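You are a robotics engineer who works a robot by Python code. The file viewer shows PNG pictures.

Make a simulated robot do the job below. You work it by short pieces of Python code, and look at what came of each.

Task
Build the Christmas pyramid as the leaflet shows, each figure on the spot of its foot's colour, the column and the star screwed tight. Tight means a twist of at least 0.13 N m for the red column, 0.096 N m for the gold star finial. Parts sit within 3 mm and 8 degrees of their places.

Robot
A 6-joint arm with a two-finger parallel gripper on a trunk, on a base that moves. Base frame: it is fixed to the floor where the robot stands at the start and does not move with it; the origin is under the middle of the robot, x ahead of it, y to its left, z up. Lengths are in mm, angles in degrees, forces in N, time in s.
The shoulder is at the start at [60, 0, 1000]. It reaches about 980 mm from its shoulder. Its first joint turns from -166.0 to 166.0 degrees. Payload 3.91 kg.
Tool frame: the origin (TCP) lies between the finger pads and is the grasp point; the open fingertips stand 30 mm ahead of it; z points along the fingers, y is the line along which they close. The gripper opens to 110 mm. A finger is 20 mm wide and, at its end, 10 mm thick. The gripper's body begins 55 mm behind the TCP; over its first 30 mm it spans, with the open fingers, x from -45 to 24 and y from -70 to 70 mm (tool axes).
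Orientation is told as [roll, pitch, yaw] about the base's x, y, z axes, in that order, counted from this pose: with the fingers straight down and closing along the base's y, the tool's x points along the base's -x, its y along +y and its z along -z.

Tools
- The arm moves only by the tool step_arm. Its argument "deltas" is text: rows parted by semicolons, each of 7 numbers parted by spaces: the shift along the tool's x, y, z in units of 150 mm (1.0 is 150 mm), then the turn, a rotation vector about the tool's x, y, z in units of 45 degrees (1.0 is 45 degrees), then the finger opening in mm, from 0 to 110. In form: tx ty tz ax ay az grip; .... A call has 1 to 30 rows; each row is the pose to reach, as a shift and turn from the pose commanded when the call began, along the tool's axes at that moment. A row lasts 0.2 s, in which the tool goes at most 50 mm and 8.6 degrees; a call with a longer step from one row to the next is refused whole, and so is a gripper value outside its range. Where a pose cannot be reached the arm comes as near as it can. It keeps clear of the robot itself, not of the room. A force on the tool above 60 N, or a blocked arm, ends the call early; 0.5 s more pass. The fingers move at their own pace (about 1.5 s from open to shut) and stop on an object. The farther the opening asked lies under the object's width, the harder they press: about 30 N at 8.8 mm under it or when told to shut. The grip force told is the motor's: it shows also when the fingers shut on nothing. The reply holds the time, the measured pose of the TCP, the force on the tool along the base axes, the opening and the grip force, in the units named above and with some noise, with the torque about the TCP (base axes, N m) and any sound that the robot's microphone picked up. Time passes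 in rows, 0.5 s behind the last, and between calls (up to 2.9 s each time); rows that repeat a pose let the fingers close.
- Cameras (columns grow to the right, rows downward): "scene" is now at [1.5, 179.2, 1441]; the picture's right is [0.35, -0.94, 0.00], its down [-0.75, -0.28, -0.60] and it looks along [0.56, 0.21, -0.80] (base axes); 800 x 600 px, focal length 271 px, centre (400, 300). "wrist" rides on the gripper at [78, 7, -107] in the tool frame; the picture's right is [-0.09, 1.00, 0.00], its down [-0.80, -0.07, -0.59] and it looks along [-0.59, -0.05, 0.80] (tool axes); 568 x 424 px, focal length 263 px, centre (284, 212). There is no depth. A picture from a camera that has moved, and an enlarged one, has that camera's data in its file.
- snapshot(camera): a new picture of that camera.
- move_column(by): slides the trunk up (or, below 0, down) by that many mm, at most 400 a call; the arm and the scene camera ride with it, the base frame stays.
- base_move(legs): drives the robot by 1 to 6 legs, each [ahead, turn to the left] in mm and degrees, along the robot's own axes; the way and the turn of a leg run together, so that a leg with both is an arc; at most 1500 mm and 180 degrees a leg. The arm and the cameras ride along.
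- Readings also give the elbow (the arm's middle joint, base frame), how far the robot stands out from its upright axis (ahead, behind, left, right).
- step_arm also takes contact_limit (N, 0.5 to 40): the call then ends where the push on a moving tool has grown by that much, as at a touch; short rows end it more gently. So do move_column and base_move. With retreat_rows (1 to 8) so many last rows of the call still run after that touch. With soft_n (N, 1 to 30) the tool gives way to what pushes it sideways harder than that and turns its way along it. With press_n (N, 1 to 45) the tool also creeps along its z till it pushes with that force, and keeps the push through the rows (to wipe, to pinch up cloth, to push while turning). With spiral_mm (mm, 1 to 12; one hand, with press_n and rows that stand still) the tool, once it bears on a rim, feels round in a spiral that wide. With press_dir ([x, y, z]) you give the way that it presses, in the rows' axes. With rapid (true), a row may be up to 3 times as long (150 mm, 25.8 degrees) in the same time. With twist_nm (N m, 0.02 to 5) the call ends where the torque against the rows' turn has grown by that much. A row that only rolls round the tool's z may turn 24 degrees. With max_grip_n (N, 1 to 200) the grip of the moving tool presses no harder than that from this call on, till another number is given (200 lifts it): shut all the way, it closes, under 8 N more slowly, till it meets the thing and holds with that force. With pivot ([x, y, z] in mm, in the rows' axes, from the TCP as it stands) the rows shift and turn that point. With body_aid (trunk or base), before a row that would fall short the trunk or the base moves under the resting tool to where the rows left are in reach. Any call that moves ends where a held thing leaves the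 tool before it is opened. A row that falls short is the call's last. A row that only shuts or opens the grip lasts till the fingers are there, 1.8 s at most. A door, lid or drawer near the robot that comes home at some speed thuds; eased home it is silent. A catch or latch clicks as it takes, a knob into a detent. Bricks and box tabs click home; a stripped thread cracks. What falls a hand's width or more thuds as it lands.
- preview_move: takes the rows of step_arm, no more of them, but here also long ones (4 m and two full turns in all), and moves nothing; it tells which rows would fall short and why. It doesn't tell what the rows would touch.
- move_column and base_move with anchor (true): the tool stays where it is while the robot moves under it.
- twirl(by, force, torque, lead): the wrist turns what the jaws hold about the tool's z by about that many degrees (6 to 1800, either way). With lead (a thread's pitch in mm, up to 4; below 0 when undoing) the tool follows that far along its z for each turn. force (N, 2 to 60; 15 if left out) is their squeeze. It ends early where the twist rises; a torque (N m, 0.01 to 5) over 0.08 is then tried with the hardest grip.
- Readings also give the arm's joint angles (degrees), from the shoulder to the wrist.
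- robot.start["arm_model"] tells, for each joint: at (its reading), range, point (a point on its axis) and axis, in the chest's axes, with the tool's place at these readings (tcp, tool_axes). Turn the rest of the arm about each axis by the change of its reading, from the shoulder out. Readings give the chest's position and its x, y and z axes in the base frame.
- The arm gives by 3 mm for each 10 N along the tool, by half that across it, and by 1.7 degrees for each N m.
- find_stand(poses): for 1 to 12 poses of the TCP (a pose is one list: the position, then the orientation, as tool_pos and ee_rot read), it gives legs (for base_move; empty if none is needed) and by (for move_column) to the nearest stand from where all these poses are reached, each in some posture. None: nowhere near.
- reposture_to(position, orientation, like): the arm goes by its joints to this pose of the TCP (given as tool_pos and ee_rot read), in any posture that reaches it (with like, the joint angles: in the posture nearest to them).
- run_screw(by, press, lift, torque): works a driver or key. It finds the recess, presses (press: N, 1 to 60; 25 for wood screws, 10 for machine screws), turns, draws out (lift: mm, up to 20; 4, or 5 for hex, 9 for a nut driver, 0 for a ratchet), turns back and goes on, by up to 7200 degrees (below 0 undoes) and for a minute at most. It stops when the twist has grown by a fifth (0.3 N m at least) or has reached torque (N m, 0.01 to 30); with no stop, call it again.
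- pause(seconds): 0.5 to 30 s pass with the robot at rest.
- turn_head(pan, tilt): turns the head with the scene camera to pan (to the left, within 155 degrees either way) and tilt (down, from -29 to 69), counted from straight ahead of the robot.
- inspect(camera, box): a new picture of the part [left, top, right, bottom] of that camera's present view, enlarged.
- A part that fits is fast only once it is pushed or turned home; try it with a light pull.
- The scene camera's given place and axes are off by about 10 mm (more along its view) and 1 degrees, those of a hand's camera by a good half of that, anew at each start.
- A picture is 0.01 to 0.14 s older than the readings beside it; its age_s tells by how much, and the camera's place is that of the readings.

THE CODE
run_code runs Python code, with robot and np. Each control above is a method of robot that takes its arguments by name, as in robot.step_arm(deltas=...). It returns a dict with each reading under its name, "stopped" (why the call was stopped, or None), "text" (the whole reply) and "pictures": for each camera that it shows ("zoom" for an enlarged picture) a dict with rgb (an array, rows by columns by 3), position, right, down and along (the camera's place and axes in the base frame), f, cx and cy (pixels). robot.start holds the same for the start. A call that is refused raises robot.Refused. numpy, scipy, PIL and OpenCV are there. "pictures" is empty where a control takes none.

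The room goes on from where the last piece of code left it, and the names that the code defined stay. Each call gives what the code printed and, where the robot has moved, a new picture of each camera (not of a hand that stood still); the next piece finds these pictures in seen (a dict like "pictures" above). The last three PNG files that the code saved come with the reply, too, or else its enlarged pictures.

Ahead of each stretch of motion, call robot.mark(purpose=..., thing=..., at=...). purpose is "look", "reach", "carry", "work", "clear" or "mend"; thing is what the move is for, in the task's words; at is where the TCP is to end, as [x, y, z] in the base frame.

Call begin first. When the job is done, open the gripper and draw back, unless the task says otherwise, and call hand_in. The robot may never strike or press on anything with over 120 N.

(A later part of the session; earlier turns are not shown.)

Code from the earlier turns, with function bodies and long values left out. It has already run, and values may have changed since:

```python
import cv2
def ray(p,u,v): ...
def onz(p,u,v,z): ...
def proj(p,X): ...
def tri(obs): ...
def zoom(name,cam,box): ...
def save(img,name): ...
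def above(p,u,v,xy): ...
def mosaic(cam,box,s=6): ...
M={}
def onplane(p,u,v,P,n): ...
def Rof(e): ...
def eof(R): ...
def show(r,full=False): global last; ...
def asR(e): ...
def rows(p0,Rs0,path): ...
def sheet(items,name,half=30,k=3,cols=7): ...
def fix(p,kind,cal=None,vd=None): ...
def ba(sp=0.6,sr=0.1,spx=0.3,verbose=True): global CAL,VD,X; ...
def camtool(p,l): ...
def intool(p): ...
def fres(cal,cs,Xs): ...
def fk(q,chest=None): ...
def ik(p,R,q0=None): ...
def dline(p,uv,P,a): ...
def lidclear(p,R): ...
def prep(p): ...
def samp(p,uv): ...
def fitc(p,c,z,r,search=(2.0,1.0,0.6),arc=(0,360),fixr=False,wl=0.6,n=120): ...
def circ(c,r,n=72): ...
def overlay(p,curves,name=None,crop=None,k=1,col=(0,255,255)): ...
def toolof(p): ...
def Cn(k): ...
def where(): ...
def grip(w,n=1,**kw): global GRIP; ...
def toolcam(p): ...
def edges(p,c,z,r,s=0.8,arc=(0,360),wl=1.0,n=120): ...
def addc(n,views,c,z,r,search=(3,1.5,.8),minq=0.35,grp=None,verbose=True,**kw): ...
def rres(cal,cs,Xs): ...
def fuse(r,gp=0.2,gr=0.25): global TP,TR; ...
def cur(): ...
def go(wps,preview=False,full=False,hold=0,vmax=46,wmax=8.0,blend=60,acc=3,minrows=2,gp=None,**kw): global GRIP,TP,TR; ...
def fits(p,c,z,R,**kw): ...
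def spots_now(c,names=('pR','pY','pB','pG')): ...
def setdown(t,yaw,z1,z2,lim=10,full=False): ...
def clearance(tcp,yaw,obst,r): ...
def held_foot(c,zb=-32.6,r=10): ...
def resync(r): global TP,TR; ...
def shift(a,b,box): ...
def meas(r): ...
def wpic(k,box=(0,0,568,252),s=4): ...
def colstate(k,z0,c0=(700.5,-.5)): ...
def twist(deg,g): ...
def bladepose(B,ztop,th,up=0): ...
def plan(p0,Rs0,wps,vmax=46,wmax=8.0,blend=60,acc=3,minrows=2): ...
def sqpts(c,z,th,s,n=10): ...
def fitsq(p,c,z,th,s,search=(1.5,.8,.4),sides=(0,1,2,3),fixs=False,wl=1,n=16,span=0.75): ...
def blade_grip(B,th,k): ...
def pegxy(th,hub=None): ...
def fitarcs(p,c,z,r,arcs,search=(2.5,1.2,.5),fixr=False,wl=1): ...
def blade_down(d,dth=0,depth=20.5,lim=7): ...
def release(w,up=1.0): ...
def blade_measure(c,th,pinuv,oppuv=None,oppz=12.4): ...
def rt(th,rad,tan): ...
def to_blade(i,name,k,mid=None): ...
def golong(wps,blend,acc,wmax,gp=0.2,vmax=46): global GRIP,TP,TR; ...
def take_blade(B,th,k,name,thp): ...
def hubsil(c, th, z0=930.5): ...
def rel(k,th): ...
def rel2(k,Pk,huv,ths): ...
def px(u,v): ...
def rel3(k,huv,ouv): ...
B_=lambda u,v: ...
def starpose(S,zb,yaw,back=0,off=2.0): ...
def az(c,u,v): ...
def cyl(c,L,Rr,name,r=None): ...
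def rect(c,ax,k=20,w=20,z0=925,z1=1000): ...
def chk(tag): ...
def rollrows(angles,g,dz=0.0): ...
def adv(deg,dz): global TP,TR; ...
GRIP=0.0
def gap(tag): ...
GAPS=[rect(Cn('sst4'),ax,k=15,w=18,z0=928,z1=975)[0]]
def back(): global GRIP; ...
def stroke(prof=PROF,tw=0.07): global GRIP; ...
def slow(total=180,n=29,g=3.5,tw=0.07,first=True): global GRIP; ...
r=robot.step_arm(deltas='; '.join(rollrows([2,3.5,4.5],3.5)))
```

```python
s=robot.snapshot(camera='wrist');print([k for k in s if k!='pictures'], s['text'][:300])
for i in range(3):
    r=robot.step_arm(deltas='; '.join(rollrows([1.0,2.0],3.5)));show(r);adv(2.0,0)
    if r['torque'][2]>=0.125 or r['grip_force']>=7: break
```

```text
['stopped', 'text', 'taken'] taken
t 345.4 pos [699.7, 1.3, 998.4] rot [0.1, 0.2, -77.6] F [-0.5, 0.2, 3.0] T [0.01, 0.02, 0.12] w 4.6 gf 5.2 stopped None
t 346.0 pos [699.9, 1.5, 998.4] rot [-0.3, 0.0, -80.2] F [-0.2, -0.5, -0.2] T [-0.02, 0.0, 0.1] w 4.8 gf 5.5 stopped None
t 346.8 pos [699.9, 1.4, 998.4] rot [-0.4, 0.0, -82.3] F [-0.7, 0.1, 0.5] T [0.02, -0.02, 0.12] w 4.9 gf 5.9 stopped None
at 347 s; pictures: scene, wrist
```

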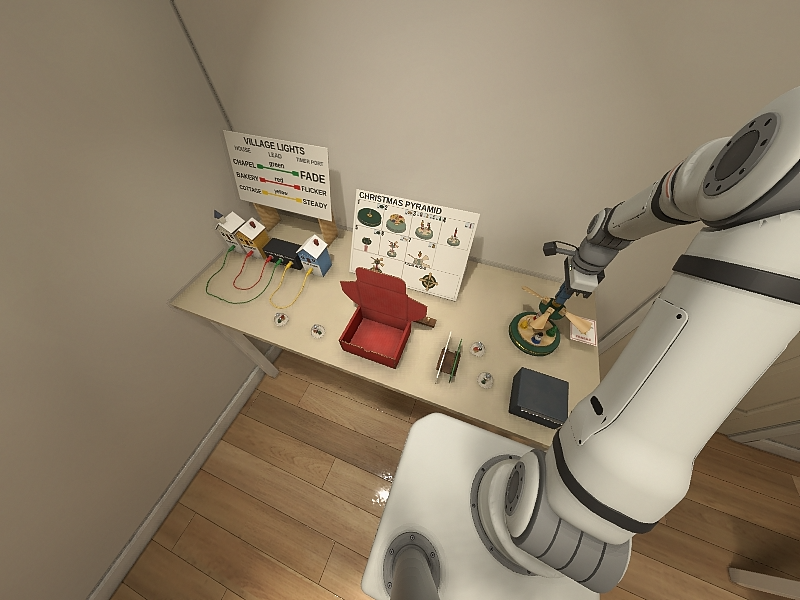

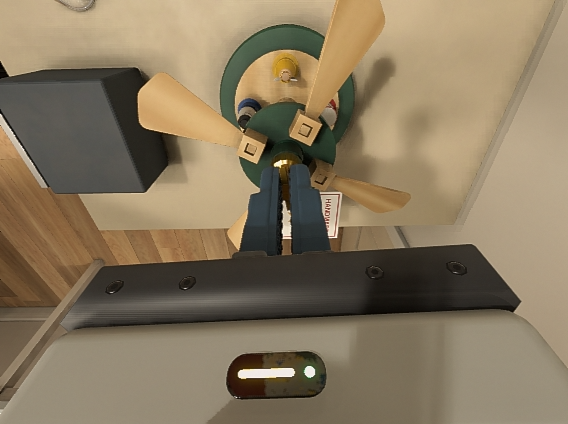

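```python
r=robot.step_arm(deltas='; '.join(rollrows([1.5,3,4.5,6.0],3.5)));show(r);adv(6.0,0)
r=robot.pause(seconds=0.5);show(r,True)
```

```text
t 347.8 pos [699.9, 1.4, 998.4] rot [-0.2, -0.1, -87.8] F [-1.3, -0.7, 0.2] T [-0.02, -0.02, 0.16] w 5.3 gf 7.1 stopped None
time_s: 348.3
tool_pos: [699.9, 1.4, 998.4]
ee_rot: [-0.3, 0.2, -87.9]
contact_force: [-1.4, -0.8, 0.4]
mean force: [-0.61, -0.21, 0.26]
torque: [0.03, 0.0, 0.13]
gripper_width: 5.3
grip_force: 7.5
joint angles: [5.8, 27.9, 0.0, 110.4, 0.1, 42.0, 86.9]
elbow: [427.6, 5.4, 1459.3]
trunk travel left (down, up): [-544.0, 66.0]
robot x, y, heading: [145.6, 1.9, 4.8]
stands out: [609.0, 260.0, 268.0, 263.0]
chest position: [146.7, 3.0, 1119.7]
chest axes: [[0.9963, 0.0859, -0.0001], [-0.0859, 0.9963, 0.0], [0.0001, 0.0, 1.0]]
head pan, tilt: [20.5, 53.0]
at 348 s; pictures: scene, wrist
```

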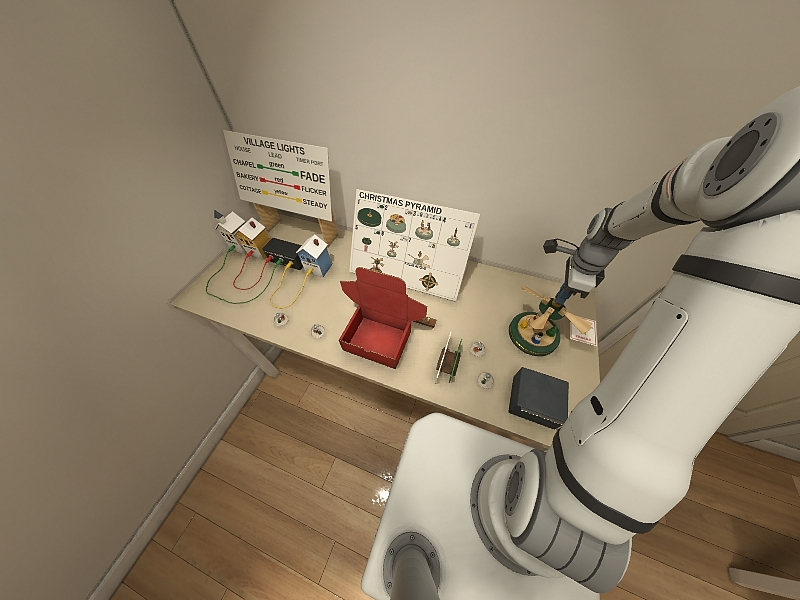

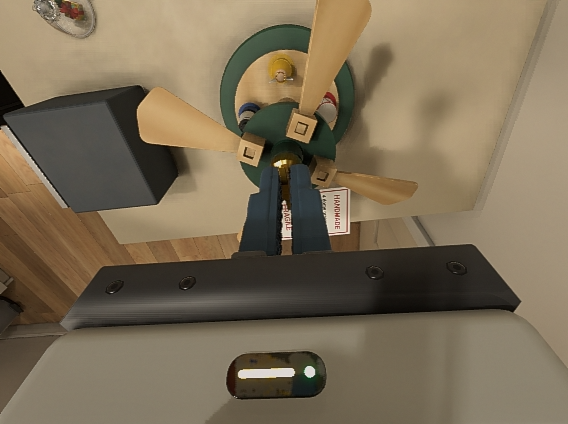

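```python
TP=np.array([700.4,1.2,998.0]);TR=Rof([-0.1,0.1,-88.0])
end=np.array([590.,-20,1115])
robot.mark(purpose='clear',thing='gold star finial',at=[float(x) for x in end])
GRIP=24.0
path=[(TP.copy(),TR.copy(),24.0)]+plan(TP,TR,[(TP+[0,0,75],TR,45.0),(end,TR,70.0)],40,6.5,35,(4,4))
for p,R,g in path: print(np.round(p,1),round(g,1))
r=robot.step_arm(deltas=rows(TP,TR,path),max_grip_n=200);show(r,True)
TP,TR,GRIP=path[-1];fuse(r,gp=0.3)
z=zoom('fin','scene',[495,268,605,362]);M['sfin']=z;save(z['rgb'],'fin_scene.png')
```

```text
[700.4   1.2 998. ] 24.0
[ 700.4    1.2 1006.3] 26.3
[ 700.4    1.2 1022.9] 31.0
[ 699.7    1.1 1047.8] 38.1
[ 684.3   -1.9 1076.1] 48.0
[ 655.    -7.5 1090.3] 55.3
[ 624.5  -13.4 1101.9] 62.2
[ 604.6  -17.2 1109.4] 66.7
[ 593.8  -19.3 1113.5] 69.1
[ 590.  -20. 1115.] 70.0
time_s: 351.1
tool_pos: [588.6, -21.5, 1114.6]
ee_rot: [0.0, -0.1, -88.3]
contact_force: [-0.2, -0.1, 0.6]
torque: [-0.03, 0.01, 0.02]
gripper_width: 69.9
grip_force: 0.1
joint angles: [9.2, 4.2, 0.0, 123.4, -0.1, 52.4, 84.1]
elbow: [276.2, 4.0, 1515.3]
joints allow a turn about the tool's z of: [80.0, -250.0]
trunk travel left (down, up): [-544.0, 66.0]
robot x, y, heading: [145.6, 1.9, 4.8]
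stands out: [496.0, 260.0, 268.0, 263.0]
chest position: [146.6, 3.0, 1119.7]
chest axes: [[0.9963, 0.0859, 0.0001], [-0.0859, 0.9963, 0.0], [-0.0001, 0.0, 1.0]]
head pan, tilt: [20.5, 53.0]
   track [ 589.67  -20.32 1114.6 ] [ -0.08   0.05 -88.06] innov [-1.1  -1.07 -1.34] [-0.19 -0.08 -0.25]
at 351 s; pictures: scene, wrist, fin_scene.png
```

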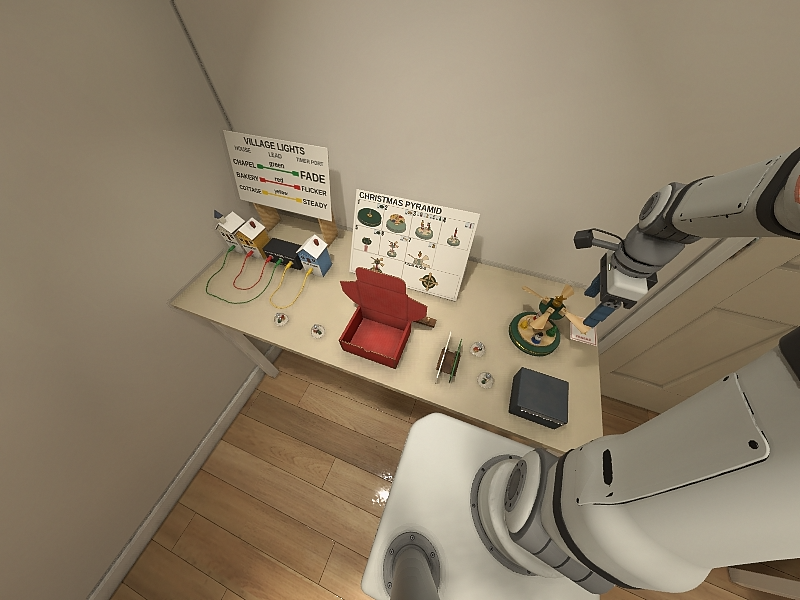

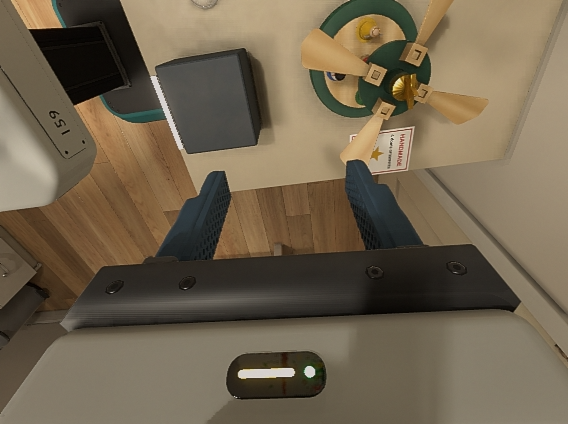

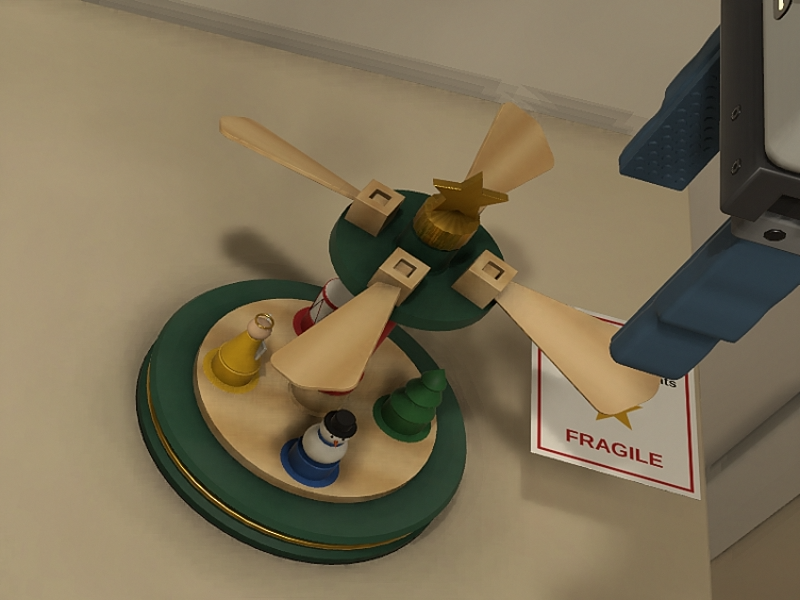

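```python
z=zoom('leaf','scene',[345,182,485,306]);save(z['rgb'],'leaf.png')
z=zoom('finw','wrist',[290,0,500,170]);save(z['rgb'],'fin_wrist.png')
s0=robot.start['pictures']['scene'];s1=robot.snapshot(camera='scene')['pictures']['scene']
def top(p,z=790):
    xs=np.arange(950,330,-1.0);ys=np.arange(950,-230,-1.0)
    P=np.zeros((len(xs),len(ys),3));P[...,0]=xs[:,None];P[...,1]=ys[None,:];P[...,2]=z
    uv=proj(fix(p,'s'),P).astype(np.float32)-0.5
    return cv2.remap(p['rgb'],uv[...,0],uv[...,1],cv2.INTER_CUBIC)
save(np.vstack([top(s0),top(s1)]),'cmp.png')
```

```text
at 351 s; pictures: leaf.png, fin_wrist.png, cmp.png
```

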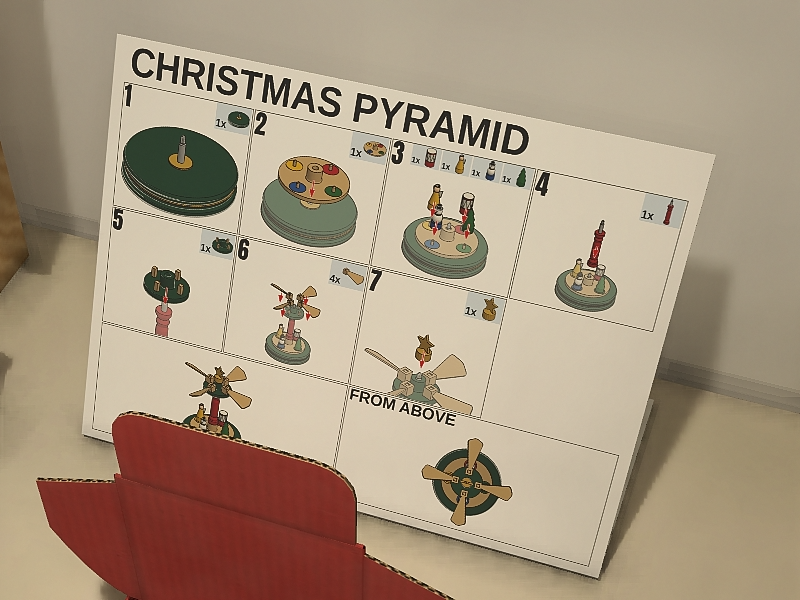

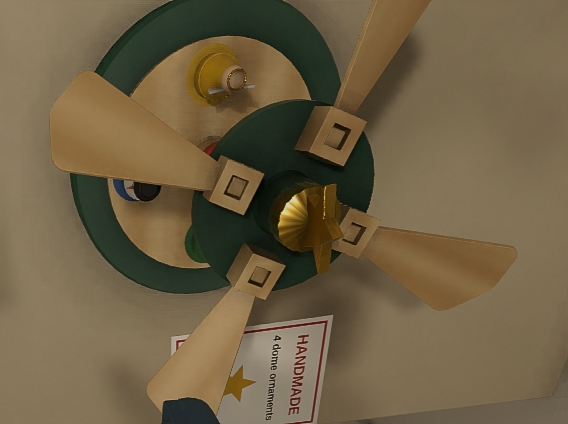

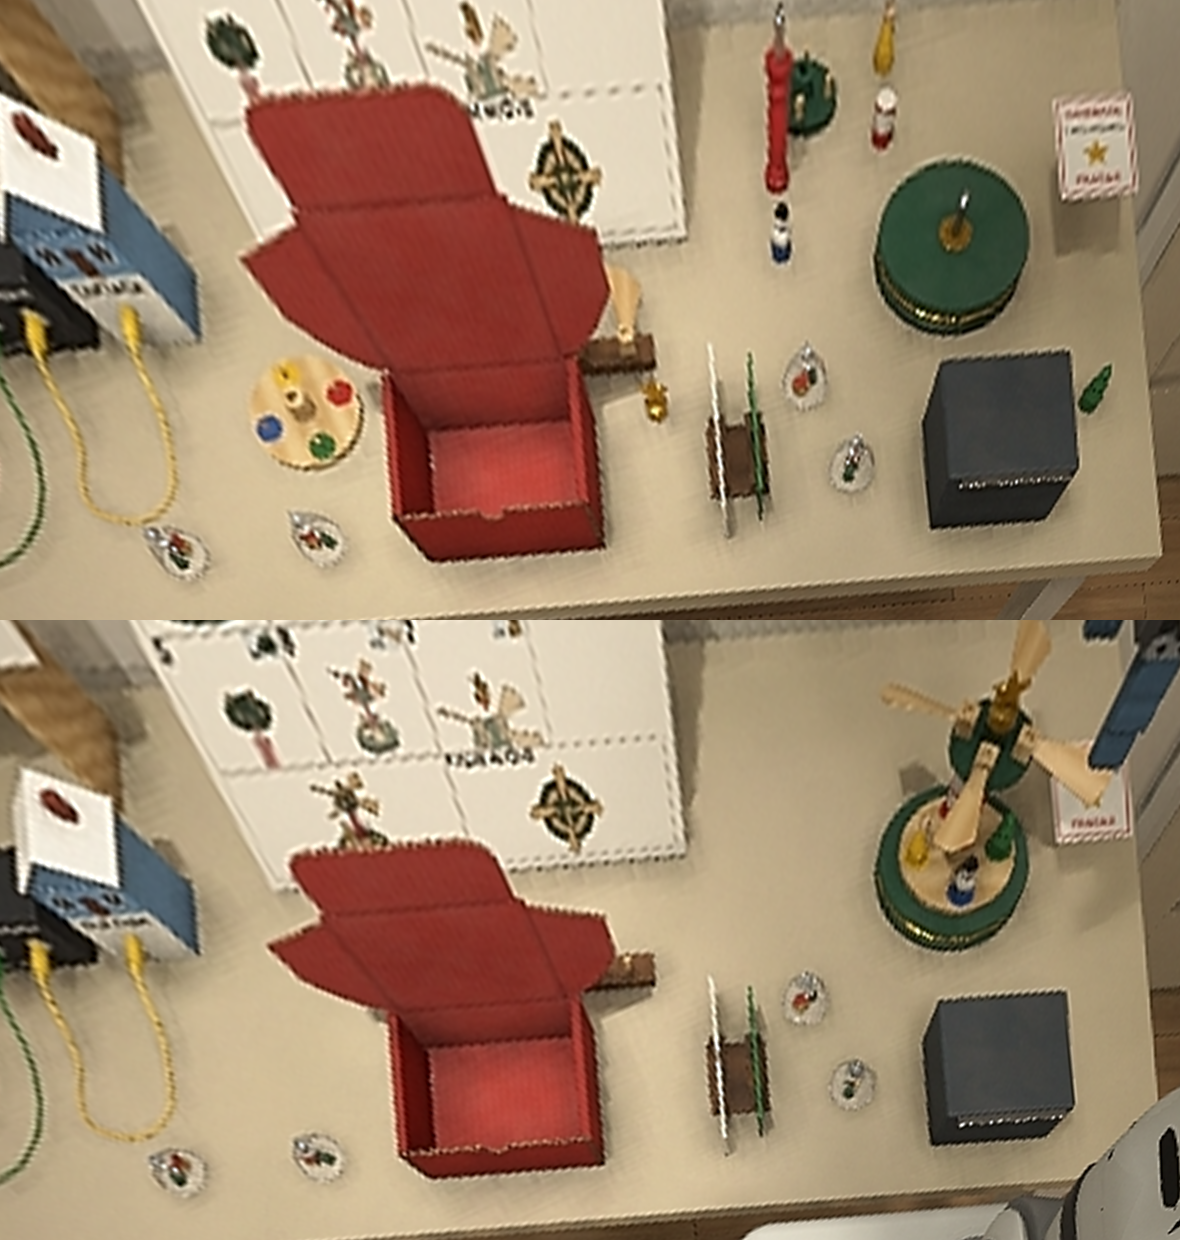

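Request:
hand_in()

```text
Handed in.
```

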